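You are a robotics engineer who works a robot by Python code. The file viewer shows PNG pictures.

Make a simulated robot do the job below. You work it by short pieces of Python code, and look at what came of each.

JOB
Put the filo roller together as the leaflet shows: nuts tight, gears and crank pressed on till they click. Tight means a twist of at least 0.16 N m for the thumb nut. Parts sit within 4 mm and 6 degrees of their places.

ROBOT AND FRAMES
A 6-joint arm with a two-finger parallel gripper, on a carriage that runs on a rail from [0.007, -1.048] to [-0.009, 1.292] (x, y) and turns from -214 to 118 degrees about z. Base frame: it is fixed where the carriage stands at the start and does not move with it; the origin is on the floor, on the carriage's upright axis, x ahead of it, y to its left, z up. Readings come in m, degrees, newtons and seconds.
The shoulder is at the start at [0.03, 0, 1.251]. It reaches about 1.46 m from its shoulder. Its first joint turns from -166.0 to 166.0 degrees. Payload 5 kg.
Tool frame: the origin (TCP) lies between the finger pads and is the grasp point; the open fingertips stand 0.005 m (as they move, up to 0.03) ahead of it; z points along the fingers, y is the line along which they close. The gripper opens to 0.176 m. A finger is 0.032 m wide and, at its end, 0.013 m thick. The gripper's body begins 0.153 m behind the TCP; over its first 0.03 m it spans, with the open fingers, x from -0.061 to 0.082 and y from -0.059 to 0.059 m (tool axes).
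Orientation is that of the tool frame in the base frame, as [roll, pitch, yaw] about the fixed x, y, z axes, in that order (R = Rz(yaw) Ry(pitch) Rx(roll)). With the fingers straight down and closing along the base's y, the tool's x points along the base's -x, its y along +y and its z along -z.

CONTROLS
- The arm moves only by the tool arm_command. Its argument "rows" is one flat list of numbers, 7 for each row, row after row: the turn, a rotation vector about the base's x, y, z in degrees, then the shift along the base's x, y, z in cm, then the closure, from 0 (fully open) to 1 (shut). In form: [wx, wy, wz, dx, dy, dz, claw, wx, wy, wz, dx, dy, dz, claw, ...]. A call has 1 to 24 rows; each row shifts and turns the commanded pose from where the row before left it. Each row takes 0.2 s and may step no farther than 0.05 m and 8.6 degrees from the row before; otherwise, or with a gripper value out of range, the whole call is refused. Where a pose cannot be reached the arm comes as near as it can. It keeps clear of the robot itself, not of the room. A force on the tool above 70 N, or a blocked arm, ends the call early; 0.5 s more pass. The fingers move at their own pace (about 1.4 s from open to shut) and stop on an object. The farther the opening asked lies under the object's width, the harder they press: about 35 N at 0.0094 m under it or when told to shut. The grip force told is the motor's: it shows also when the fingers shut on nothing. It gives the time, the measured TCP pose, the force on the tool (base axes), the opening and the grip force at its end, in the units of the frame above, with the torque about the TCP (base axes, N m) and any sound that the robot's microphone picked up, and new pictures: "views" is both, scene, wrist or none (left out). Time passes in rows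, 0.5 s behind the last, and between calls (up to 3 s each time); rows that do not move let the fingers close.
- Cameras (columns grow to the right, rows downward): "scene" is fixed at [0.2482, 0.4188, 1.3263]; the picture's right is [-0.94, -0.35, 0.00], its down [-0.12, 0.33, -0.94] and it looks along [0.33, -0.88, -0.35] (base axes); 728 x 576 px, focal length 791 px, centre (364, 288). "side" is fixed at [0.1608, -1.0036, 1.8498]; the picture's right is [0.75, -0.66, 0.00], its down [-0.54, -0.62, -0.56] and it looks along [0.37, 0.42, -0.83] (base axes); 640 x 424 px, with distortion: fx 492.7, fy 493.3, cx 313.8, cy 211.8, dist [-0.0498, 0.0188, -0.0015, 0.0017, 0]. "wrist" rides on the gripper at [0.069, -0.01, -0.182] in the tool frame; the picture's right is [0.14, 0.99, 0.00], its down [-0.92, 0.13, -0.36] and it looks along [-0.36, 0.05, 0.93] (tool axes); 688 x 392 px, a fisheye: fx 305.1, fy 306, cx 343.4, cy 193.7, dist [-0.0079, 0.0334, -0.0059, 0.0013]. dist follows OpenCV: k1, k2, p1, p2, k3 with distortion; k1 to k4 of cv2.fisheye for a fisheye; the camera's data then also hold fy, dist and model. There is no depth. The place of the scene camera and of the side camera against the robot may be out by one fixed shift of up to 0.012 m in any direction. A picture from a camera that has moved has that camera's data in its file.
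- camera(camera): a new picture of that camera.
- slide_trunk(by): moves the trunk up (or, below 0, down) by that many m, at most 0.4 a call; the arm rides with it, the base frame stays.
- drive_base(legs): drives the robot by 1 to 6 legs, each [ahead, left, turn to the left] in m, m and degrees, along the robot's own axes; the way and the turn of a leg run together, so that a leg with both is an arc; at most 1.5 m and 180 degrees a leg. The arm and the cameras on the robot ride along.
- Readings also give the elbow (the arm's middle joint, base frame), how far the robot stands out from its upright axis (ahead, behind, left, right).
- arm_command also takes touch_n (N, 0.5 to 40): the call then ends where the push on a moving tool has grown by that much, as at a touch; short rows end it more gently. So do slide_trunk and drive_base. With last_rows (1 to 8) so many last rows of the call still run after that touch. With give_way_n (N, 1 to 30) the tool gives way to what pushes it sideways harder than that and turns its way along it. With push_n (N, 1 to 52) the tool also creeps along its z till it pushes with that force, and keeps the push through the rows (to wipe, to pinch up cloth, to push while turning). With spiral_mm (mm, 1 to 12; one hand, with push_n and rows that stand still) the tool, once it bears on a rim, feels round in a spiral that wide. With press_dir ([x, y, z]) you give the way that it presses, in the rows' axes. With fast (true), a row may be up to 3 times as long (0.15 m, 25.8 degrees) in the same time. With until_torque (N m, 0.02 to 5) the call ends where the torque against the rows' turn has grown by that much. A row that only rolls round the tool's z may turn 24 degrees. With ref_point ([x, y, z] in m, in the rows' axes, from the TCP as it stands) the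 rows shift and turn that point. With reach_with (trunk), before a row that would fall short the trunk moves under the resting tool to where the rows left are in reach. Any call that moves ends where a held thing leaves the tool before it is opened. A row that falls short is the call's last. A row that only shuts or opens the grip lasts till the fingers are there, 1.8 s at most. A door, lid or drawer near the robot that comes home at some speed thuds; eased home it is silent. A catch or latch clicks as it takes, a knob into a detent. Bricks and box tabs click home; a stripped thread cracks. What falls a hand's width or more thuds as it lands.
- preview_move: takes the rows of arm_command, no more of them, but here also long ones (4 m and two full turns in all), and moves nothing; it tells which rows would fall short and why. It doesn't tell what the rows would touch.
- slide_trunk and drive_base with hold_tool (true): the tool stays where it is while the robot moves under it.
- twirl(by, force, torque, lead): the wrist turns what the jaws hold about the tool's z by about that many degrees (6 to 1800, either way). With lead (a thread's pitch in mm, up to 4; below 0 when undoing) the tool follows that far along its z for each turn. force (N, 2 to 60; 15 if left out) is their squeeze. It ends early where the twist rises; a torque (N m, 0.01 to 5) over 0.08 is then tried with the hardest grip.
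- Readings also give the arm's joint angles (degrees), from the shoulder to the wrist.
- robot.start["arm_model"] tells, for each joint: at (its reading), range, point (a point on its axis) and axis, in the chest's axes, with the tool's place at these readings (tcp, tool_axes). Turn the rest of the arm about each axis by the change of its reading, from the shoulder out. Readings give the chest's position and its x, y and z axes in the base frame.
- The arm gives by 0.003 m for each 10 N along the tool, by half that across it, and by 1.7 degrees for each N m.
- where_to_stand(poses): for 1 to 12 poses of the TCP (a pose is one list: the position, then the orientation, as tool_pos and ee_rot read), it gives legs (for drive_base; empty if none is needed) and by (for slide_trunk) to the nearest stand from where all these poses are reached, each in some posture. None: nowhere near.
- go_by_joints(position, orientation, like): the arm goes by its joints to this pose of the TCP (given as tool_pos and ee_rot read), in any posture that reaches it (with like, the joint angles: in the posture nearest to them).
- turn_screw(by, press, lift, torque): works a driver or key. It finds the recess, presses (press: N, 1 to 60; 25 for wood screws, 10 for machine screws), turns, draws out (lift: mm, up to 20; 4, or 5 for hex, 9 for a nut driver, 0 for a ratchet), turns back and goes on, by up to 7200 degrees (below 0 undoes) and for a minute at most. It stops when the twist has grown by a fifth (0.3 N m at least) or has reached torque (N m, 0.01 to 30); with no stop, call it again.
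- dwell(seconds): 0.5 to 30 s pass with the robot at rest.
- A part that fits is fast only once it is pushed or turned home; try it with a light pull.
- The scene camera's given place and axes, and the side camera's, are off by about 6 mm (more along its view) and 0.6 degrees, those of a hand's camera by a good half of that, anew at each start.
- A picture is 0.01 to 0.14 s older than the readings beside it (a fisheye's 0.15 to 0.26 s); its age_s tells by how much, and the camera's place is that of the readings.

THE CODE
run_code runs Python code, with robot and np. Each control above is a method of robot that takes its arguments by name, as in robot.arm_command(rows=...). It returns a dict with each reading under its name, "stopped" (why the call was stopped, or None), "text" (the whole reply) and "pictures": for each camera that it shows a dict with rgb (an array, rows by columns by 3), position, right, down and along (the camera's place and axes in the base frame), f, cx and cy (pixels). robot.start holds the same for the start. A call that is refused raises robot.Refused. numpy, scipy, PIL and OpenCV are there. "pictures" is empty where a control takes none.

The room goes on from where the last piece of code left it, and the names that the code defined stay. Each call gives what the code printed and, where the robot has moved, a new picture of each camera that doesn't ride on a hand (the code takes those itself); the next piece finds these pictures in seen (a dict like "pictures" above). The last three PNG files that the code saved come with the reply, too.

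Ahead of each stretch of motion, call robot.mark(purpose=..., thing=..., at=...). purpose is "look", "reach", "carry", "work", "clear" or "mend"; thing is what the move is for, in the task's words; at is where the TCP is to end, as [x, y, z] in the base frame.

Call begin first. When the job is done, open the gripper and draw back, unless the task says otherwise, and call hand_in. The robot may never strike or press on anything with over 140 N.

Request:
begin()

```text
The code runs in /workdir/runs/start0.
time: 0.0
tool_pos: [0.0495, -0.6546, 1.1829]
ee_rot: [-179.9, -0.1, -179.9]
contact_force: [0.0, -0.9, 0.3]
torque: [0.0, 0.01, -0.01]
width: 0.176
grip_force: 0.1
joint angles: [88.3, 23.5, 0.0, 113.4, 0.0, 43.1, -88.3]
elbow: [0.0369, -0.3029, 1.8305]
trunk travel left (down, up): [-0.218, 0.132]
robot x, y, heading: [0.0022, -0.0015, 0.1]
stands out: [0.247, 0.247, 1.523, 1.279]
chest position: [-0.0, -0.0011, 1.2515]
chest axes: [[1.0, 0.0, 0.0], [0.0, 1.0, 0.0], [0.0, 0.0, 1.0]]
at 0 s; pictures: scene, side
```

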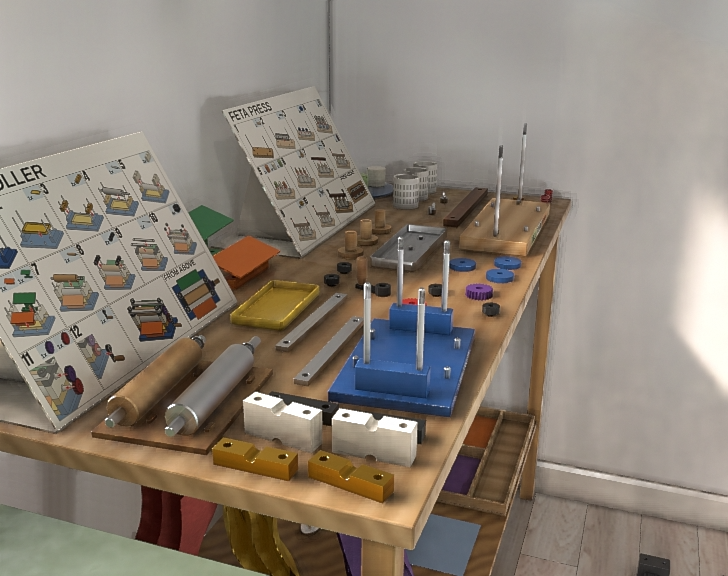

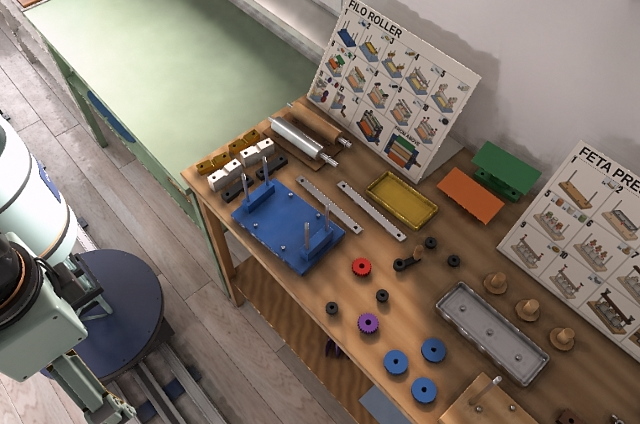

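```python
import numpy as np, cv2, json
from PIL import Image
s=robot.start
for k,v in s.items():
    if k=='pictures':
        for c,p in v.items():
            print(c,{kk:(vv if kk!='rgb' else vv.shape) for kk,vv in p.items()})
    else: print(k,':',v)
print([m for m in dir(robot) if not m.startswith('_')])
r=robot.camera(camera='wrist')
print({kk:(vv if kk!='rgb' else vv.shape) for kk,vv in r['pictures']['wrist'].items()})
Image.fromarray(r['pictures']['wrist']['rgb']).save('w0.png')
def crop(img,x0,y0,x1,y1,sc,name):
    c=img[y0:y1,x0:x1]
    c=cv2.resize(c,None,fx=sc,fy=sc,interpolation=cv2.INTER_CUBIC)
    Image.fromarray(c).save(name)
crop(s['pictures']['scene']['rgb'],0,120,250,440,4,'a.png')
crop(s['pictures']['side']['rgb'],290,0,500,200,5,'b.png')
```

```text
stopped : None
text : time: 0.0
tool_pos: [0.0495, -0.6546, 1.1829]
ee_rot: [-179.9, -0.1, -179.9]
contact_force: [0.0, -0.9, 0.3]
torque: [0.0, 0.01, -0.01]
width: 0.176
grip_force: 0.1
joint angles: [88.3, 23.5, 0.0, 113.4, 0.0, 43.1, -88.3]
elbow: [0.0369, -0.3029, 1.8305]
trunk travel left (down, up): [-0.218, 0.132]
robot x, y, heading: [0.0022, -0.0015, 0.1]
stands out: [0.247, 0.247, 1.523, 1.279]
chest position: [-0.0, -0.0011, 1.2515]
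chest axes: [[1.0, 0.0, 0.0], [0.0, 1.0, 0.0], [0.0, 0.0, 1.0]]
time : 0.0
tool_pos : [0.0495, -0.6546, 1.1829]
ee_rot : [-179.9, -0.1, -179.9]
contact_force : [0.0, -0.9, 0.3]
torque : [0.0, 0.01, -0.01]
width : 0.176
grip_force : 0.1
joint angles : [88.3, 23.5, 0.0, 113.4, 0.0, 43.1, -88.3]
elbow : [0.0369, -0.3029, 1.8305]
trunk travel left (down, up) : [-0.218, 0.132]
robot x, y, heading : [0.0022, -0.0015, 0.1]
stands out : [0.247, 0.247, 1.523, 1.279]
chest position : [-0.0, -0.0011, 1.2515]
chest axes : [[1.0, 0.0, 0.0], [0.0, 1.0, 0.0], [0.0, 0.0, 1.0]]
scene {'position': array([0.2482, 0.4188, 1.3263]), 'right': array([-0.9363, -0.3512,  0.    ]), 'down': array([-0.1236,  0.3294, -0.9361]), 'along': array([ 0.3287, -0.8764, -0.3518]), 'f': 791.3, 'cx': 364.0, 'cy': 288.0, 'age_s': 0.119, 'rgb': (576, 728, 3)}
wrist {'position': array([-0.0184, -0.6629,  1.3653]), 'right': array([-0.1397,  0.9902,  0.0014]), 'down': array([0.923 , 0.1296, 0.3622]), 'along': array([ 0.3585,  0.0519, -0.9321]), 'f': 305.1, 'cx': 343.4, 'cy': 193.7, 'fy': 306.0, 'dist': array([-0.0079,  0.0334, -0.0059,  0.0013]), 'model': 'fisheye', 'age_s': 0.196, 'rgb': (392, 688, 3)}
side {'position': array([ 0.1608, -1.0036,  1.8498]), 'right': array([ 0.7537, -0.6572,  0.    ]), 'down': array([-0.5434, -0.6232, -0.5624]), 'along': array([ 0.3696,  0.4239, -0.8268]), 'f': 492.7, 'cx': 313.8, 'cy': 211.8, 'fy': 493.3, 'dist': array([-0.0498,  0.0188, -0.0015,  0.0017,  0.    ]), 'model': 'radial', 'age_s': 0.136, 'rgb': (424, 640, 3)}
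arm_model : {'at': [88.28, 23.54, 0.0, 113.4, -0.01, 43.05, -88.28], 'range': [[-164.0, 164.0], [-84.0, 118.0], [0.0, 0.0], [2.0, 147.0], [-164.0, 164.0], [-115.0, 115.0], [-172.0, 172.0]], 'point': [[0.03, 0.0, -0.178], [0.03, 0.0, 0.0], [0.0323, -0.0778, 0.1787], [0.039, -0.3006, 0.5776], [0.0431, -0.4362, 0.4983], [0.0496, -0.6545, 0.2646], [0.0496, -0.6545, 0.1946]], 'axis': [[0.0, 0.0, -1.0], [0.9996, 0.0299, 0.0], [0.0, 0.0, 0.0], [0.9996, 0.0299, 0.0], [0.0204, -0.6824, -0.7307], [0.9995, 0.03, -0.0001], [-0.0001, -0.0001, -1.0]], 'slides': [False, False, False, False, False, False, False], 'tcp': [0.0496, -0.6545, -0.0684], 'tool_axes': [[-1.0, 0.0, 0.0001], [0.0, 1.0, -0.0001], [-0.0001, -0.0001, -1.0]]}
['Refused', 'start']
{'position': array([-0.0184, -0.6629,  1.3653]), 'right': array([-0.1397,  0.9902,  0.0014]), 'down': array([0.923 , 0.1296, 0.3622]), 'along': array([ 0.3585,  0.0519, -0.9321]), 'f': 305.1, 'cx': 343.4, 'cy': 193.7, 'fy': 306.0, 'dist': array([-0.0079,  0.0334, -0.0059,  0.0013]), 'model': 'fisheye', 'age_s': 0.196, 'rgb': (392, 688, 3)}
at 0 s; pictures: w0.png, a.png, b.png
```

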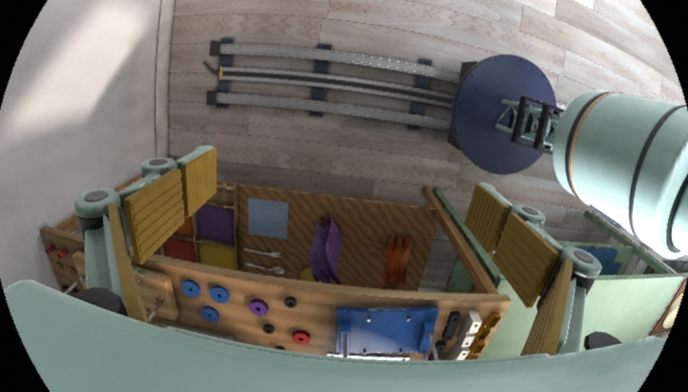

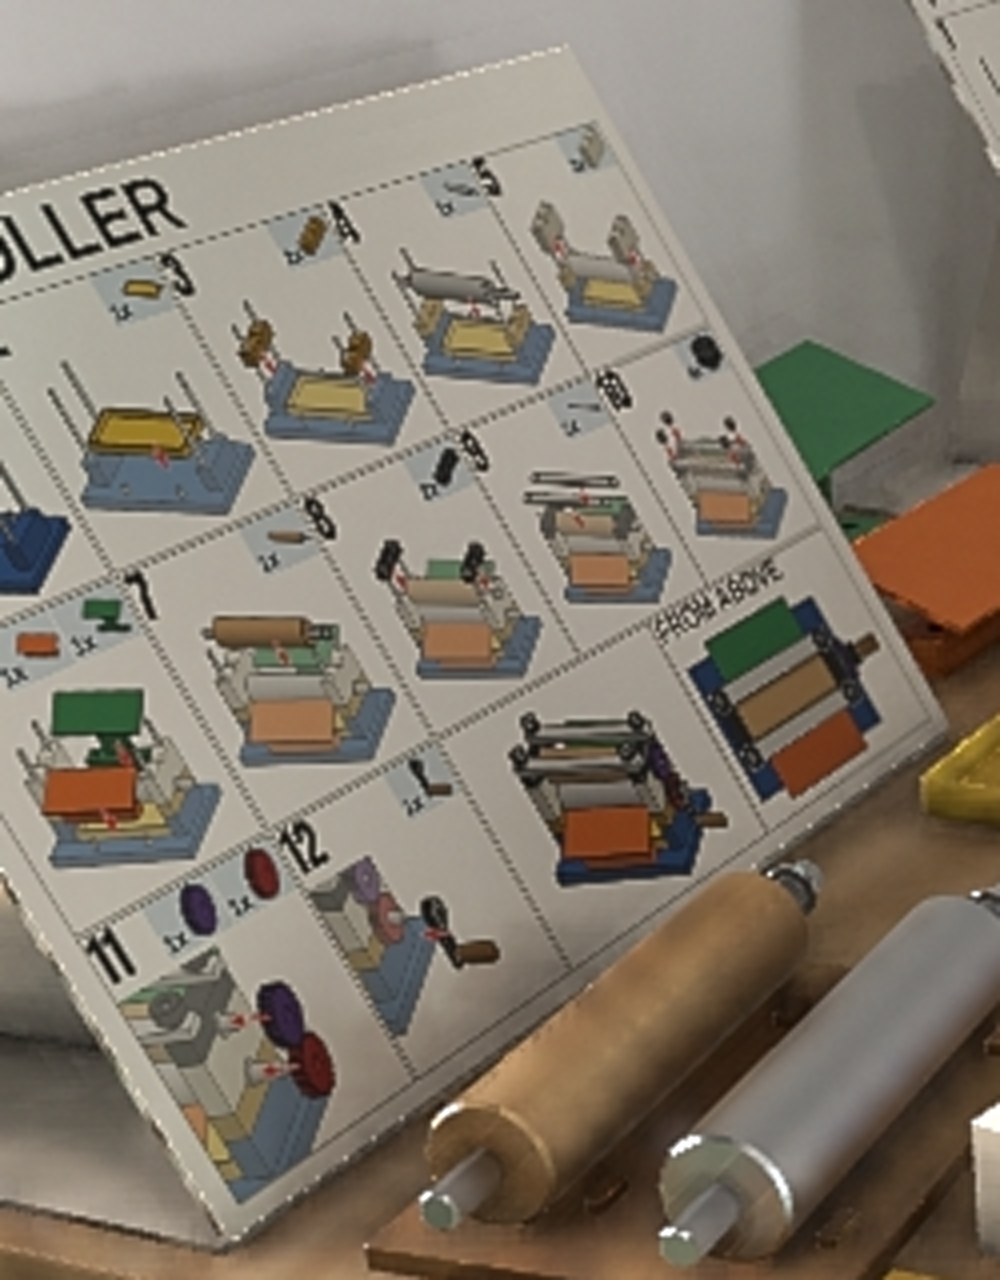

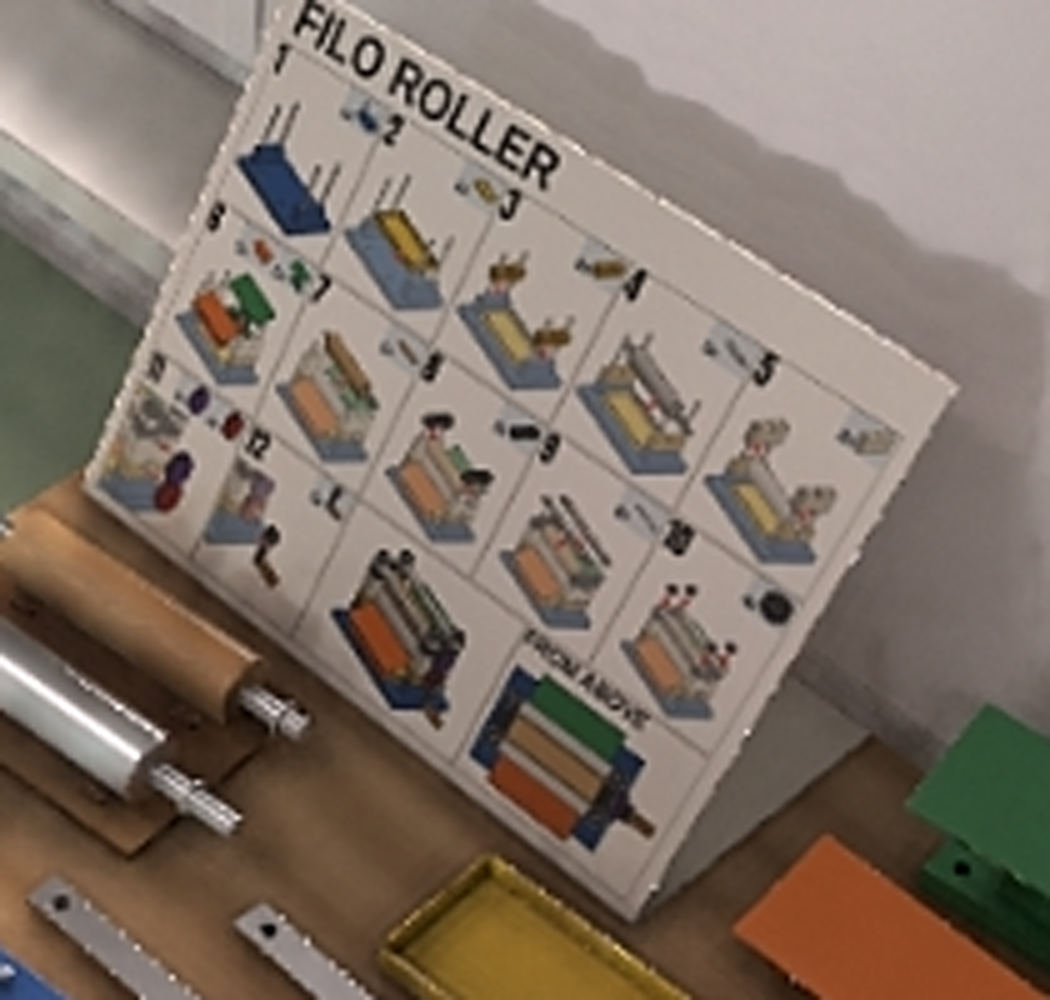

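```python
import numpy as np, cv2
from scipy.spatial.transform import Rotation as Rot
from scipy.optimize import least_squares
np.set_printoptions(precision=4,suppress=True,linewidth=150)
def avgpic(cam,n=8):
    ps=[robot.camera(camera=cam)['pictures'][cam] for i in range(n)]
    p=dict(ps[-1]); p['rgb']=np.clip(np.mean([q['rgb'].astype(float) for q in ps],0)+.5,0,255).astype(np.uint8)
    p['sd']=np.std([q['rgb'].astype(float) for q in ps],0).mean()
    return p
def camR(p):
    R=np.array([p['right'],p['down'],p['along']],float)
    u,s_,vt=np.linalg.svd(R); return u@vt
def proj(p,X):
    X=np.atleast_2d(np.array(X,float)); c=(X-p['position'])@camR(p).T
    fy=p.get('fy',p['f']); m=p.get('model')
    if m=='fisheye':
        r=np.hypot(c[:,0],c[:,1])+1e-12; th=np.arctan2(r,c[:,2]); k=p['dist']
        td=th*(1+k[0]*th**2+k[1]*th**4+k[2]*th**6+k[3]*th**8)
        x=c[:,0]/r*td; y=c[:,1]/r*td
    else:
        x=c[:,0]/c[:,2]; y=c[:,1]/c[:,2]
        if m=='radial':
            k1,k2,p1,p2,k3=p['dist']; r2=x*x+y*y; d=1+k1*r2+k2*r2**2+k3*r2**3
            x,y=x*d+2*p1*x*y+p2*(r2+2*x*x), y*d+p1*(r2+2*y*y)+2*p2*x*y
    return np.stack([p['f']*x+p['cx'],fy*y+p['cy']],1)
def ray(p,uv):
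    uv=np.atleast_2d(np.array(uv,float)); fy=p.get('fy',p['f']); m=p.get('model')
    x=(uv[:,0]-p['cx'])/p['f']; y=(uv[:,1]-p['cy'])/fy
    if m=='fisheye':
        td=np.hypot(x,y)+1e-12; th=td.copy(); k=p['dist']
        for i in range(30): th=td/(1+k[0]*th**2+k[1]*th**4+k[2]*th**6+k[3]*th**8)
        d=np.stack([x/td*np.sin(th),y/td*np.sin(th),np.cos(th)],1)
    else:
        if m=='radial':
            k1,k2,p1,p2,k3=p['dist']; x0,y0=x.copy(),y.copy()
            for i in range(30):
                r2=x*x+y*y; dd=1+k1*r2+k2*r2**2+k3*r2**3
                x,y=(x0-2*p1*x*y-p2*(r2+2*x*x))/dd,(y0-p1*(r2+2*y*y)-2*p2*x*y)/dd
        d=np.stack([x,y,np.ones_like(x)],1); d/=np.linalg.norm(d,axis=1)[:,None]
    return d@camR(p)
def onz(p,uv,z):
    d=ray(p,uv); t=(z-p['position'][2])/d[:,2]; return np.squeeze(p['position']+d*t[:,None])
def tri(*obs):
    A=np.zeros((3,3)); b=np.zeros(3)
    for p,uv in obs:
        d=ray(p,uv)[0]; M=np.eye(3)-np.outer(d,d); A+=M; b+=M@p['position']
    X=np.linalg.solve(A,b)
    return X,[np.round(proj(p,X)[0]-np.array(uv),1) for p,uv in obs]
def crop(img,x0,y0,x1,y1,sc,name,grid=True,gamma=1.0,pts=None,step=None):
    if isinstance(img,dict): img=img['rgb']
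    c=img[y0:y1,x0:x1]
    if gamma!=1: c=(255*(c/255.)**gamma).astype(np.uint8)
    c=cv2.resize(c,None,fx=sc,fy=sc,interpolation=cv2.INTER_CUBIC).copy()
    if grid:
        st=step or (10 if sc>=6 else 20)
        for x in range((x0+st-1)//st*st,x1,st):
            X=int((x-x0+.5)*sc); cv2.line(c,(X,0),(X,8),(255,255,0),1); cv2.putText(c,str(x),(X-12,20),0,.38,(255,255,0),1)
            for y in range((y0+st-1)//st*st,y1,st):
                cv2.circle(c,(X,int((y-y0+.5)*sc)),1,(0,255,255),-1)
        for y in range((y0+st-1)//st*st,y1,st):
            Y=int((y-y0+.5)*sc); cv2.line(c,(0,Y),(8,Y),(255,255,0),1); cv2.putText(c,str(y),(10,Y+4),0,.38,(255,255,0),1)
    if pts is not None:
        for u,v in pts: cv2.drawMarker(c,(int((u-x0+.5)*sc),int((v-y0+.5)*sc)),(255,0,255),cv2.MARKER_CROSS,8,1)
    Image.fromarray(c).save(name)
SC0=avgpic('scene',16); SD0=avgpic('side',16); W0=avgpic('wrist',8)
print(SC0['sd'],SD0['sd'],W0['sd'])
crop(SC0,200,220,530,520,4,'a.png')
crop(SD0,180,90,420,300,5,'b.png')
crop(SD0,310,130,560,350,5,'c.png')
```

```text
0.7434190852091048 0.7253443873653596 5.79159145401781
at 0 s; pictures: a.png, b.png, c.png
```

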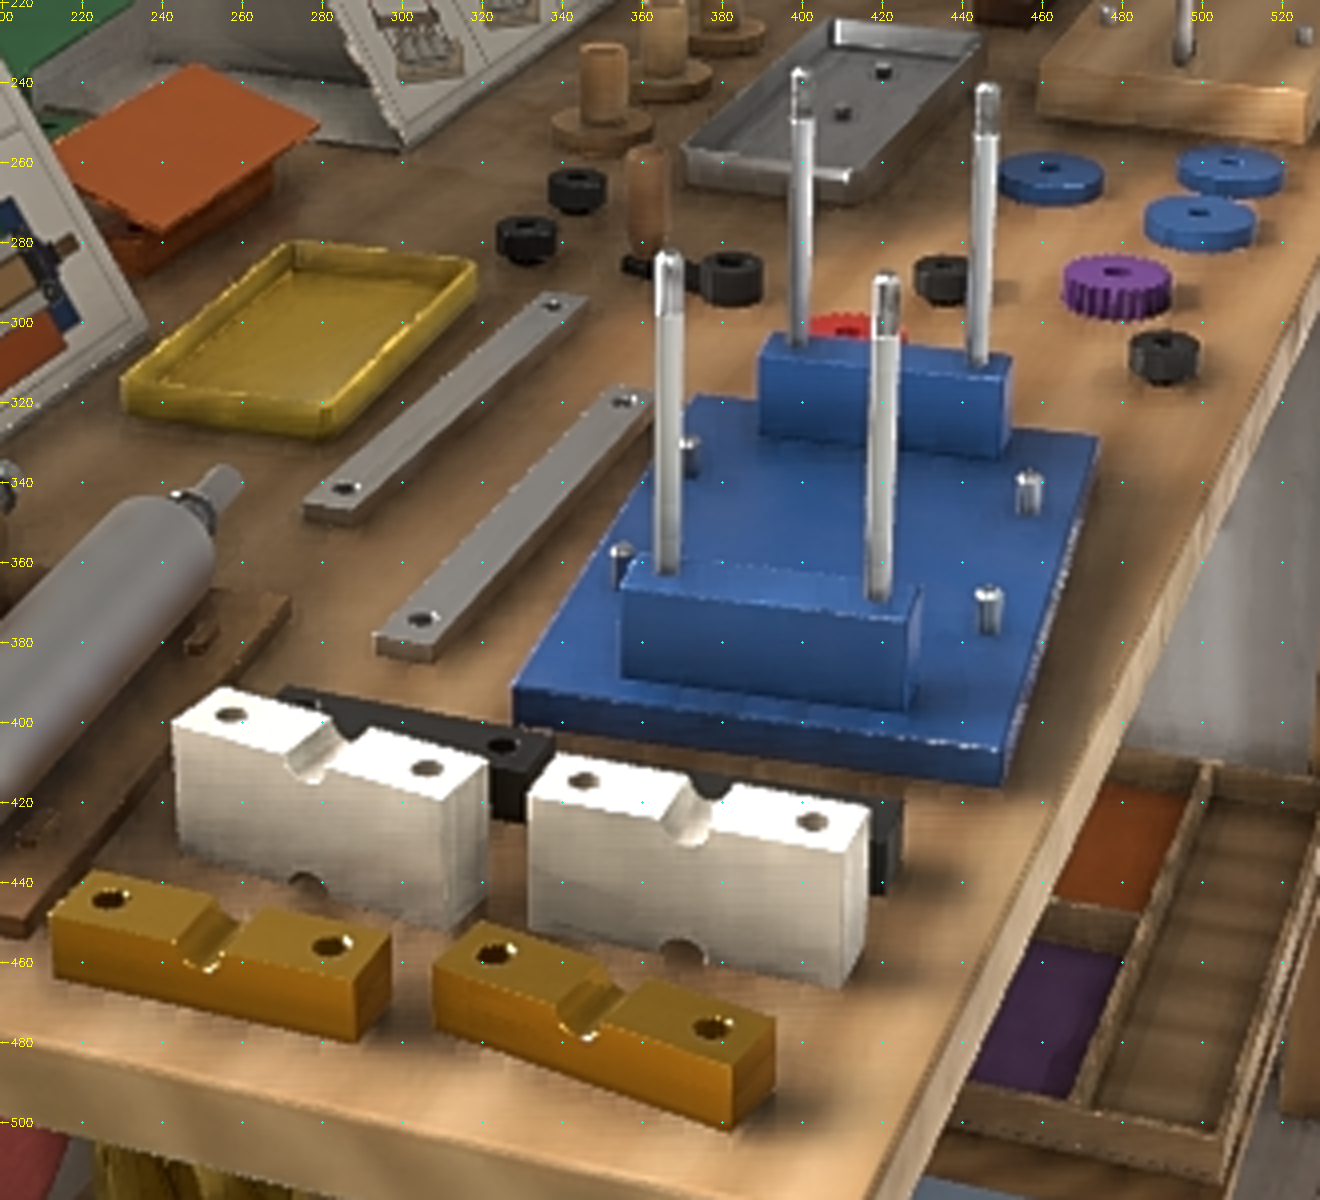

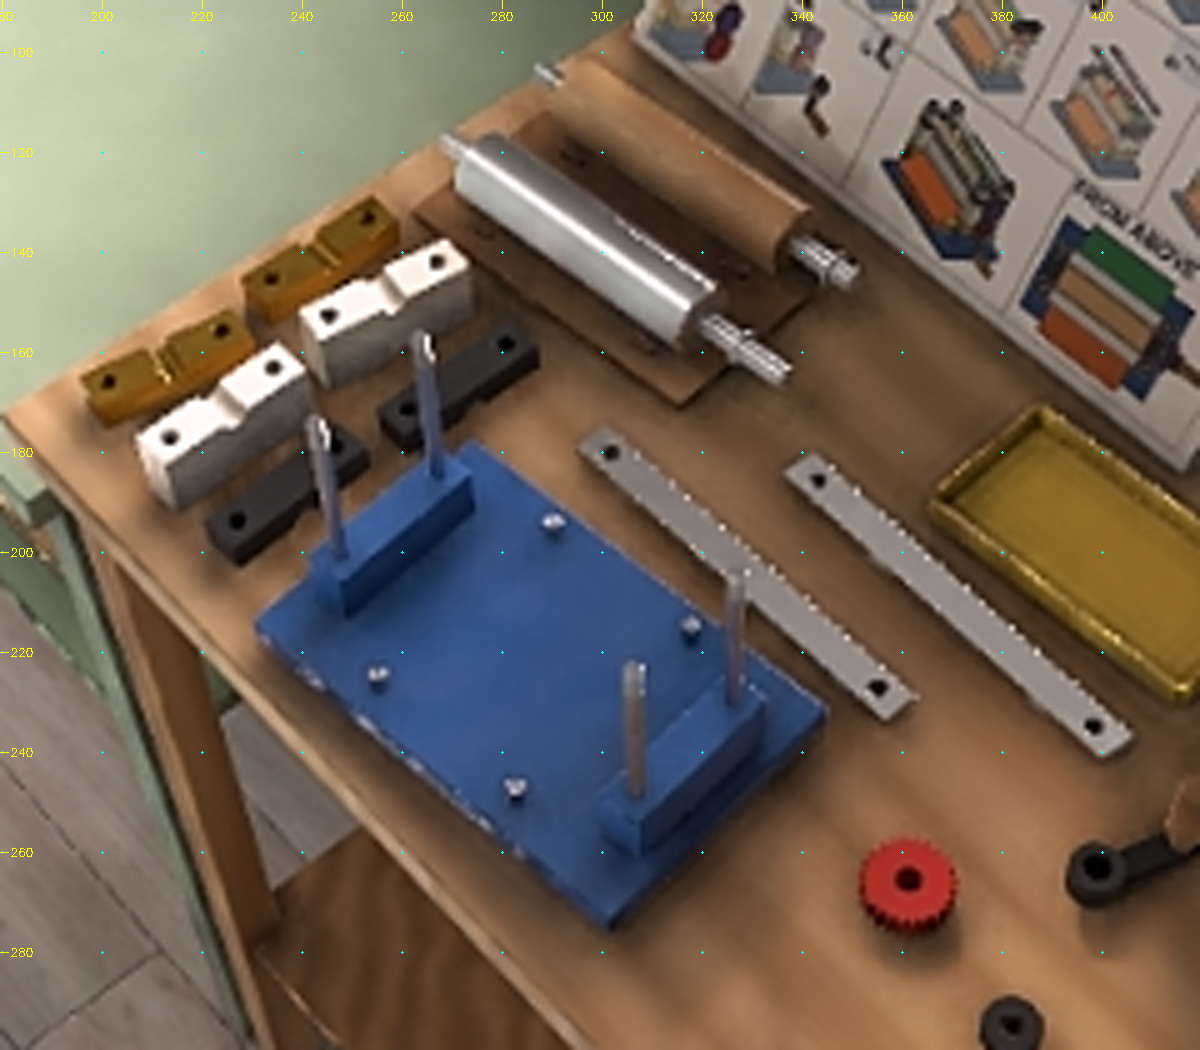

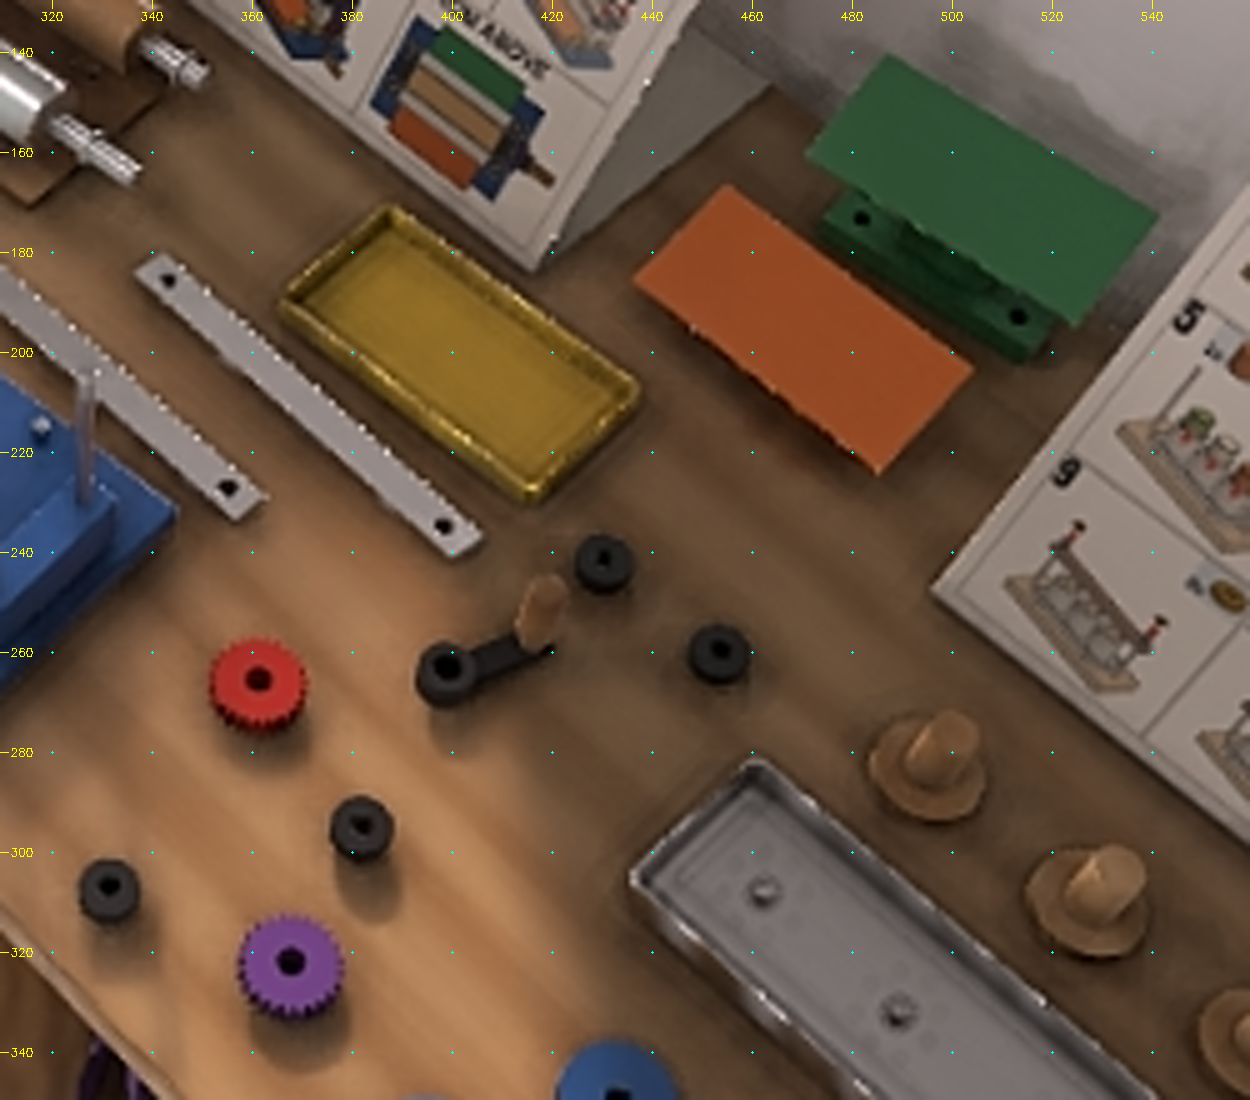

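```python
F={'studA(+y,+x)':((366.5,283.5),(264.5,157.5)),'studB(+y,-x)':((421,289),(243.5,174.5)),'studC(-y,+x)':((399.5,237.5),(327.5,203.5)),'studD':((446.5,241.5),(306.5,223)),
'footA':((366,362),(266.6,184.5)),'footB':((419,368.5),(247.2,200.5)),'footC':((399,305.5),(326.5,230)),'footD':((444,310),(307,248)),
'pin1':((354.8,356.5),(290.3,193.7)),'pin2':((446.7,367.5),(255.2,224.2)),'pin3':((456.7,338.5),(282.6,247)),'pin4':((371.5,329.5),(317.8,214.5)),
'g1a':((322.7,457.5),(224,155.6)),'g1b':((377,476.3),(201.2,166)),'g2a':((226.7,444.3),(253.2,133)),'g2b':((281.8,455.8),(233.8,145.3)),
'w1a':((345.2,414.5),(234.2,163)),'w1b':((402.5,424.7),(213.6,177)),'w2a':((257,398),(267,141.7)),'w2b':((306,411.3),(245.4,152.7)),
'k2b':((325,405.8),(261,171.5)),
'b1a':((304.8,374.3),(301.8,180)),'b1b':((355,319.7),(355.2,227)),'b2a':((285.5,341.5),(343.2,185.6)),'b2b':((337.3,295.6),(398.3,234.6)),
'purple':((478.5,287),(367.8,321.8)),'red':((411,302),(361.2,265.4)),'crankhub':((382.5,284.7),(399.3,263)),'nutA':((490.5,304.5),(331.4,306.8)),'nutB':((435,285.5),(382,294.6)),'nutC':((331,275.5),(430.3,241)),'nutD':((343.7,263.7),(453.6,259.5)),
'basec1':((449.5,406),(230.8,214.2)),'basec2':((474,328.5),(301.3,271.5)),'basec3':((373,318.5),(344.8,231.8)),'basec4':((327.5,390.5),(274.5,177.5)),
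'or1':((248.5,235.2),(504.2,203.4)),'or2':((279.5,250.6),(485.3,224.3)),'or3':((239.5,277),(436.2,185.6)),
'leafBR':((236,301.5),(416.6,183.6)),'leafTR':((141.5,131.5),(481.5,77.5)),'leafBL':((55,431.5),(306.5,97)),
'tray1':((280.7,321.5),(366,190)),'tray2':((230.5,313),(388,171.5)),'tray3':((272.5,280),(437,207.5)),'tray4':((318.5,284.5),(415.8,228)),
}
P={}
for k,(a,b) in F.items():
    X,e=tri((SC0,a),(SD0,b)); P[k]=X; print(k,X,e)
BL,BR,TR=P['leafBL'],P['leafBR'],P['leafTR']
def rectify(p,O,U,V,W,H):
    u,v=np.meshgrid(np.linspace(0,1,W),np.linspace(0,1,H))
    X=O+u[...,None]*U+v[...,None]*V
    uv=proj(p,X.reshape(-1,3)).reshape(H,W,2).astype(np.float32)
    return cv2.remap(p['rgb'],uv[...,0],uv[...,1],cv2.INTER_CUBIC)
Image.fromarray(rectify(SC0,TR+BL-BR,BR-BL,BR-TR,1500,1100)).save('a.png')
Image.fromarray(rectify(SD0,TR+BL-BR,BR-BL,BR-TR,1500,1100)).save('b.png')
```

```text
studA(+y,+x) [ 0.5492 -0.3896  1.0082] [array([-0.7, -0.4]), array([-0.2,  0.4])]
studB(+y,-x) [ 0.4854 -0.3969  1.0072] [array([-0.7, -0.4]), array([-0.3,  0.3])]
studC(-y,+x) [ 0.5705 -0.576   1.0088] [array([-0.9, -0.6]), array([-0.4,  0.6])]
studD [ 0.506  -0.5835  1.0079] [array([-1.1, -0.6]), array([-0.5,  0.7])]
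footA [ 0.548  -0.3867  0.9083] [array([-0.2, -0.1]), array([-0.1,  0.1])]
footB [ 0.4841 -0.3937  0.9078] [array([-0.6, -0.3]), array([-0.2,  0.2])]
footC [ 0.5697 -0.5771  0.9075] [array([-0.8, -0.4]), array([-0.3,  0.4])]
footD [ 0.5058 -0.5836  0.9073] [array([-1. , -0.5]), array([-0.5,  0.5])]
pin1 [ 0.5814 -0.4341  0.8891] [array([-0.5, -0.3]), array([-0.2,  0.2])]
pin2 [ 0.4642 -0.4474  0.8878] [array([-0.7, -0.3]), array([-0.3,  0.3])]
pin3 [ 0.474  -0.5367  0.8879] [array([-0.5, -0.2]), array([-0.2,  0.3])]
pin4 [ 0.5914 -0.5232  0.8888] [array([-0.6, -0.4]), array([-0.2,  0.3])]
g1a [ 0.5341 -0.2204  0.8784] [array([-0.8, -0.5]), array([-0.2,  0.3])]
g1b [ 0.4707 -0.2094  0.8774] [array([-0.5, -0.3]), array([-0.1,  0.2])]
g2a [ 0.6388 -0.2075  0.8788] [array([-0.9, -0.6]), array([-0.2,  0.3])]
g2b [ 0.5744 -0.2083  0.8785] [array([-0.6, -0.3]), array([-0.2,  0.2])]
w1a [ 0.5309 -0.2749  0.9001] [array([-0.8, -0.5]), array([-0.2,  0.3])]
w1b [ 0.4668 -0.277   0.8995] [array([-0.8, -0.4]), array([-0.2,  0.3])]
w2a [ 0.6364 -0.2734  0.9008] [array([-0.8, -0.5]), array([-0.2,  0.3])]
w2b [ 0.5727 -0.266   0.9002] [array([-0.5, -0.3]), array([-0.1,  0.2])]
k2b [ 0.5756 -0.3239  0.8762] [array([-0.4, -0.3]), array([-0.1,  0.2])]
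b1a [ 0.64   -0.407   0.8665] [array([-0.8, -0.5]), array([-0.3,  0.4])]
b1b [ 0.6444 -0.5969  0.8665] [array([-0.6, -0.4]), array([-0.2,  0.4])]
b2a [ 0.7067 -0.4887  0.8669] [array([-0.5, -0.3]), array([-0.2,  0.3])]
b2b [ 0.7062 -0.6785  0.8669] [array([-0.3, -0.2]), array([-0.1,  0.2])]
purple [ 0.4999 -0.7857  0.8712] [array([-0.3, -0.2]), array([-0.2,  0.2])]
red [ 0.5826 -0.6811  0.8718] [array([-0., -0.]), array([-0.,  0.])]
crankhub [ 0.649  -0.734   0.8741] [array([-0.5, -0.3]), array([-0.3,  0.4])]
nutA [ 0.4644 -0.7113  0.8732] [array([-0.5, -0.2]), array([-0.3,  0.3])]
nutB [ 0.5665 -0.762   0.8731] [array([0.1, 0. ]), array([ 0., -0.])]
nutC [ 0.744  -0.742   0.8755] [array([-0.4, -0.3]), array([-0.2,  0.3])]
nutD [ 0.7477 -0.8088  0.8747] [array([-0.4, -0.2]), array([-0.2,  0.3])]
basec1 [ 0.4418 -0.3783  0.8739] [array([-0.8, -0.3]), array([-0.3,  0.3])]
basec2 [ 0.4678 -0.6068  0.8758] [array([-1.7, -0.8]), array([-0.8,  0.9])]
basec3 [ 0.614  -0.5934  0.874 ] [array([-0.2, -0.1]), array([-0.1,  0.1])]
basec4 [ 0.589  -0.3613  0.8754] [array([-0.9, -0.5]), array([-0.3,  0.4])]
or1 [ 0.9299 -0.7984  0.9114] [array([-0.6, -0.5]), array([-0.3,  0.6])]
or2 [ 0.8683 -0.7999  0.8878] [array([-0.2, -0.1]), array([-0.1,  0.1])]
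or3 [ 0.8671 -0.6498  0.8882] [array([-0.3, -0.3]), array([-0.1,  0.2])]
leafBR [ 0.8507 -0.6048  0.8647] [array([-0.8, -0.6]), array([-0.3,  0.6])]
leafTR [ 0.9976 -0.6054  1.1241] [array([-0.2, -0.2]), array([-0.1,  0.2])]
leafBL [ 0.8461 -0.1845  0.8641] [array([-1.1, -0.9]), array([-0.2,  0.5])]
tray1 [ 0.7377 -0.5384  0.8725] [array([-0.1, -0. ]), array([-0.,  0.])]
tray2 [ 0.8189 -0.5348  0.8756] [array([-0., -0.]), array([-0.,  0.])]
tray3 [ 0.8279 -0.6899  0.8745] [array([-0.4, -0.3]), array([-0.2,  0.3])]
tray4 [ 0.7463 -0.6956  0.8747] [array([-0.2, -0.1]), array([-0.1,  0.1])]
at 0 s; pictures: a.png, b.png
```

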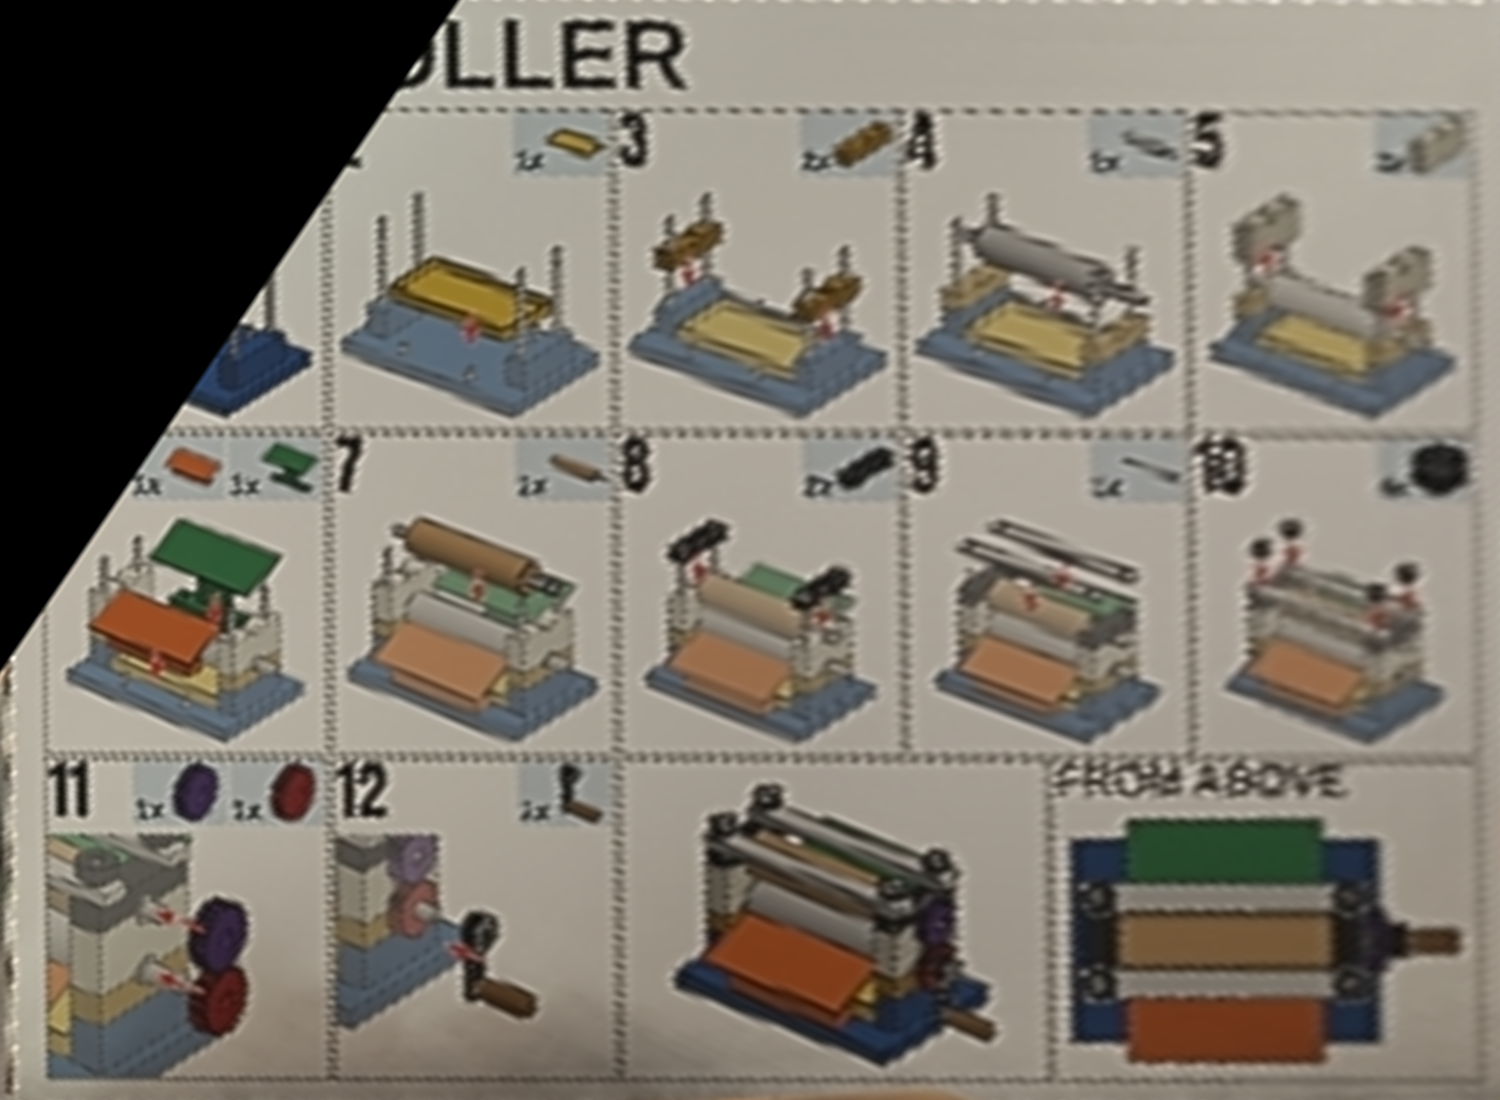

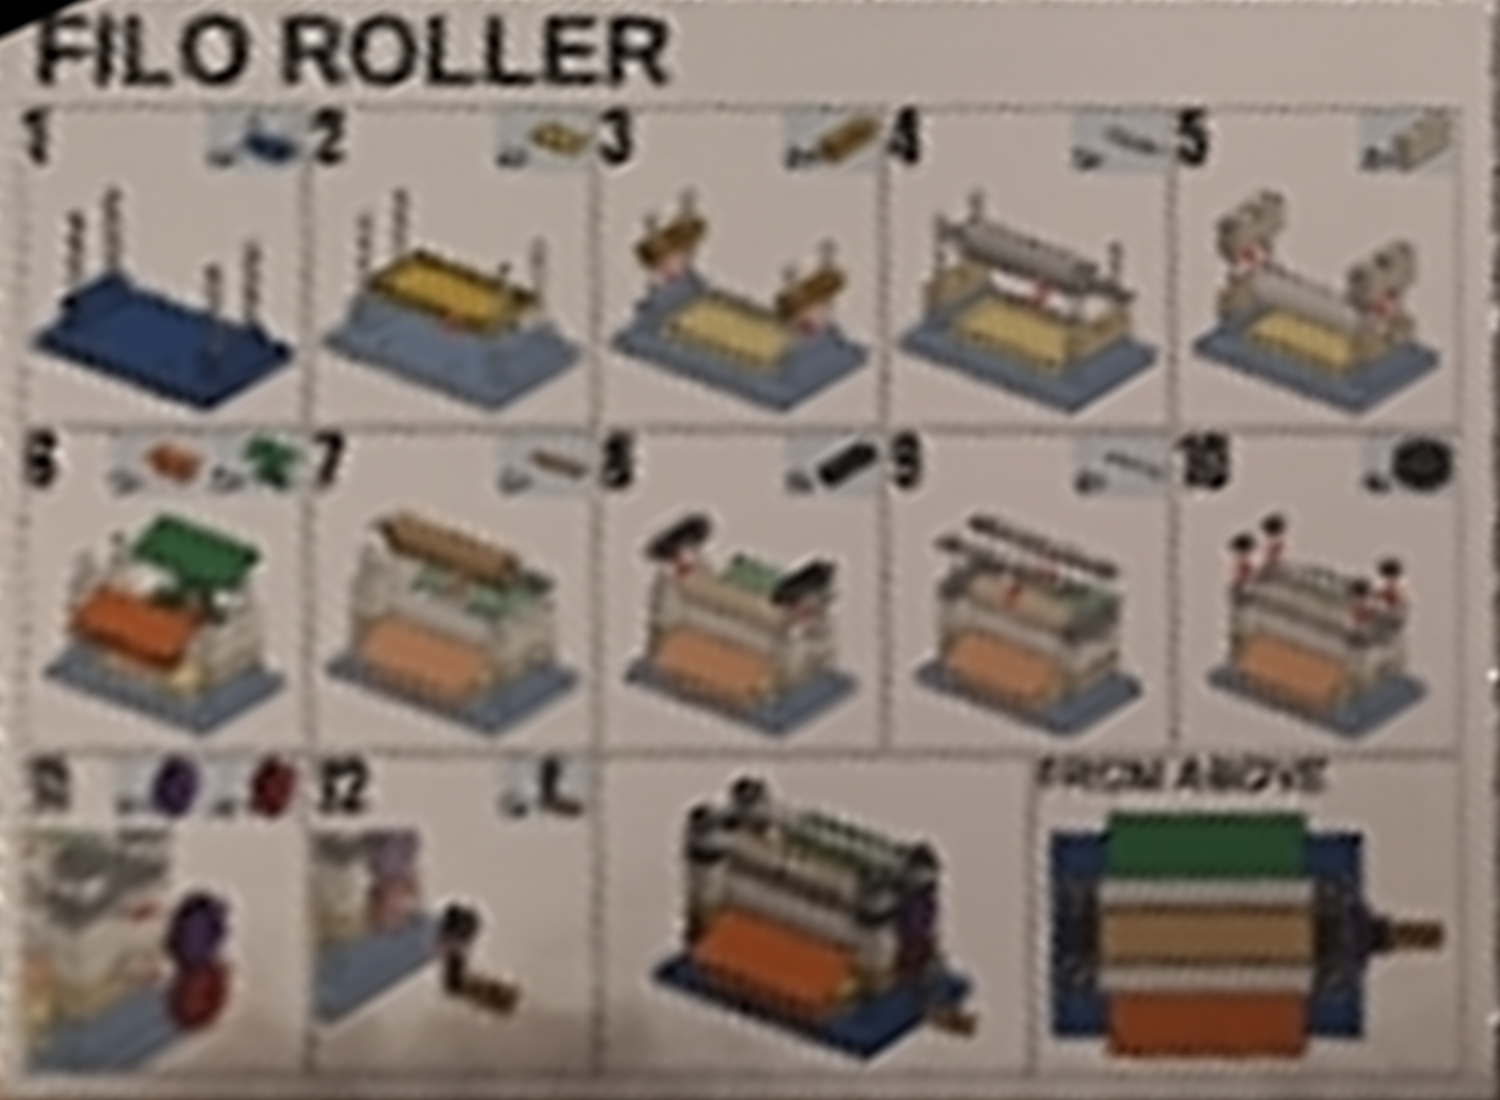

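```python
from scipy.spatial.transform import Slerp
from scipy.interpolate import CubicSpline, PchipInterpolator
ST={'r':robot.start,'claw':0.0}
def Rof(r): return Rot.from_euler('xyz',r['ee_rot'],degrees=True)
def down(yaw): return Rot.from_euler('xyz',[180,0,yaw],degrees=True)
def pos(): return np.array(ST['r']['tool_pos'],float)
def rot(): return Rof(ST['r'])
def show(r,full=False):
    if full: print(r['text']); return
    keys=['time','tool_pos','ee_rot','contact_force','torque','width','grip_force']
    print(' '.join(f"{k}={r.get(k)}" for k in keys),'stopped=',r['stopped'])
    known=set(keys+['joint angles','elbow','trunk travel left (down, up)','robot x, y, heading','stands out','chest position','chest axes'])
    for l in r['text'].split('\n'):
        if l.split(':')[0] not in known: print('   >',l)
def upd(r,full=False):
    if 'tool_pos' in r: ST['r']=r
    show(r,full); return r
def claw_of(w): return float(np.clip(1-w/0.176,0,1))
def plan(wps,v=0.04,w=7.5,p0=None,R0=None,c0=None,blend=0.04,nmin=1):
    """wps: list of (pos,Rot or None,claw or None). rounded corners, eased ends -> rows"""
    p0=pos() if p0 is None else np.array(p0); R0=rot() if R0 is None else R0; c0=ST['claw'] if c0 is None else c0
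    Ps=[p0];Rs=[R0];Cs=[c0]
    for p,R,c in wps:
        Ps.append(Ps[-1] if p is None else np.array(p,float)); Rs.append(Rs[-1] if R is None else R); Cs.append(Cs[-1] if c is None else c)
    Ps=np.array(Ps); L=np.linalg.norm(np.diff(Ps,axis=0),axis=1)
    T=[max(L[i]/v,np.degrees((Rs[i+1]*Rs[i].inv()).magnitude())/w,abs(Cs[i+1]-Cs[i])/0.14,1e-3) for i in range(len(L))]
    t=np.r_[0,np.cumsum(T)]; sl=Slerp(t,Rot.concatenate(Rs))
    def Pat(s):
        p=np.array([np.interp(s,t,Ps[:,k]) for k in range(3)])
        for i in range(1,len(t)-1):
            if L[i-1]<1e-6 or L[i]<1e-6: continue
            b=min(blend,L[i-1]/2,L[i]/2); ta=t[i]-T[i-1]*b/L[i-1]; tb=t[i]+T[i]*b/L[i]
            if ta<s<tb:
                u=.5*(s-ta)/(t[i]-ta) if s<t[i] else .5+.5*(s-t[i])/(tb-t[i])
                A=Ps[i]+(Ps[i-1]-Ps[i])*b/L[i-1]; B=Ps[i]+(Ps[i+1]-Ps[i])*b/L[i]
                p=(1-u)**2*A+2*u*(1-u)*Ps[i]+u*u*B
        return p
    n=max(nmin,int(np.ceil(t[-1]+(1.2 if t[-1]>1.5 else 0))))
    while True:
        wt=np.ones(n)
        if n>=3: wt[0]=wt[-1]=.45
        ss=np.r_[0,np.cumsum(wt)]/wt.sum()*t[-1]; ss[-1]=t[-1]
        pp=np.array([Pat(s) for s in ss]); rr=sl(np.clip(ss,0,t[-1])); cc=np.interp(ss,t,Cs)
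        rows=np.array([np.r_[np.degrees((rr[i+1]*rr[i].inv()).as_rotvec()),100*(pp[i+1]-pp[i]),cc[i+1]] for i in range(n)])
        if np.linalg.norm(rows[:,:3],axis=1).max()<8.55 and np.linalg.norm(rows[:,3:6],axis=1).max()<4.95: return rows
        n+=1
def send(rows,quiet=False,**kw):
    rows=np.atleast_2d(np.array(rows,float))
    nch=int(np.ceil(len(rows)/24))
    for ch in np.array_split(rows,nch):
        r=robot.arm_command(rows=[float(x) for x in ch.ravel()],**kw); ST['r']=r; ST['claw']=float(ch[-1,6])
        if r['stopped']: break
    if not quiet: show(r)
    return r
def go(wps,v=0.04,w=7.5,blend=0.04,nmin=1,**kw): return send(plan(wps,v,w,blend=blend,nmin=nmin),**kw)
def prev(rows):
    r=robot.preview_move(rows=[float(x) for x in np.array(rows)[:24].ravel()]); print(r['text'])
def mark(p,t,at): robot.mark(purpose=p,thing=t,at=[float(x) for x in at])
PICS={}
def wpic(name,n=8):
    p=avgpic('wrist',n); p['tp']=pos(); p['tR']=rot(); p['w']=ST['r']['width']; PICS[name]=p; return p
def save(p,name,sc=2,gamma=1.0,pts=None):
    h,w=p['rgb'].shape[:2]; crop(p,0,0,w,h,sc,name,gamma=gamma,pts=pts,step=50)
print(tri((SC0,(201,204.7)),(SD0,(541.4,172.8))),tri((SC0,(233,220)),(SD0,(524.6,194.6))))
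print(onz(SD0,[(487,140.4),(541.4,172.8)],0.96),onz(SD0,[(470.8,160.2),(524.6,194.6)],0.94),onz(SD0,[(481.8,173.2),(513.2,193)],0.872))
print('k',onz(SD0,[(227,193.7),(246.7,179),(261,171.5),(281,158.3)],0.876))
print(robot.where_to_stand(poses=[[0.99,-0.72,0.98,180,0,-90],[0.99,-0.72,1.1,180,0,-90],[0.47,-0.49,0.93,180,0,-84],[0.5,-0.21,0.89,180,0,180],[0.545,-0.63,0.925,-120,0,0]])['text'])
rows=plan([((0.50,-0.58,1.12),down(-87),0.0)]); print(len(rows)); prev(rows)
crop(SC0,60,320,290,470,6,'a.png',gamma=0.8)
crop(SC0,170,190,400,320,6,'b.png',gamma=0.7)
```

```text
(array([ 1.0334, -0.8122,  0.955 ]), [array([-0.3, -0.3]), array([-0.1,  0.3])]) (array([ 0.9717, -0.8187,  0.9303]), [array([-0.4, -0.4]), array([-0.2,  0.4])])
[[ 1.0143 -0.6664  0.96  ]
 [ 1.0294 -0.8131  0.96  ]] [[ 0.9518 -0.6729  0.94  ]
 [ 0.9645 -0.8203  0.94  ]] [[ 0.998  -0.694   0.872 ]
 [ 1.0071 -0.7849  0.872 ]]
k [[ 0.4706 -0.3237  0.876 ]
 [ 0.5345 -0.3189  0.876 ]
 [ 0.5763 -0.3235  0.876 ]
 [ 0.6419 -0.3229  0.876 ]]
legs: [[0.004, -0.5933, 0.0]]
by: 0.0
14
every row is in reach
at 0 s; pictures: scene, side, a.png, b.png
```

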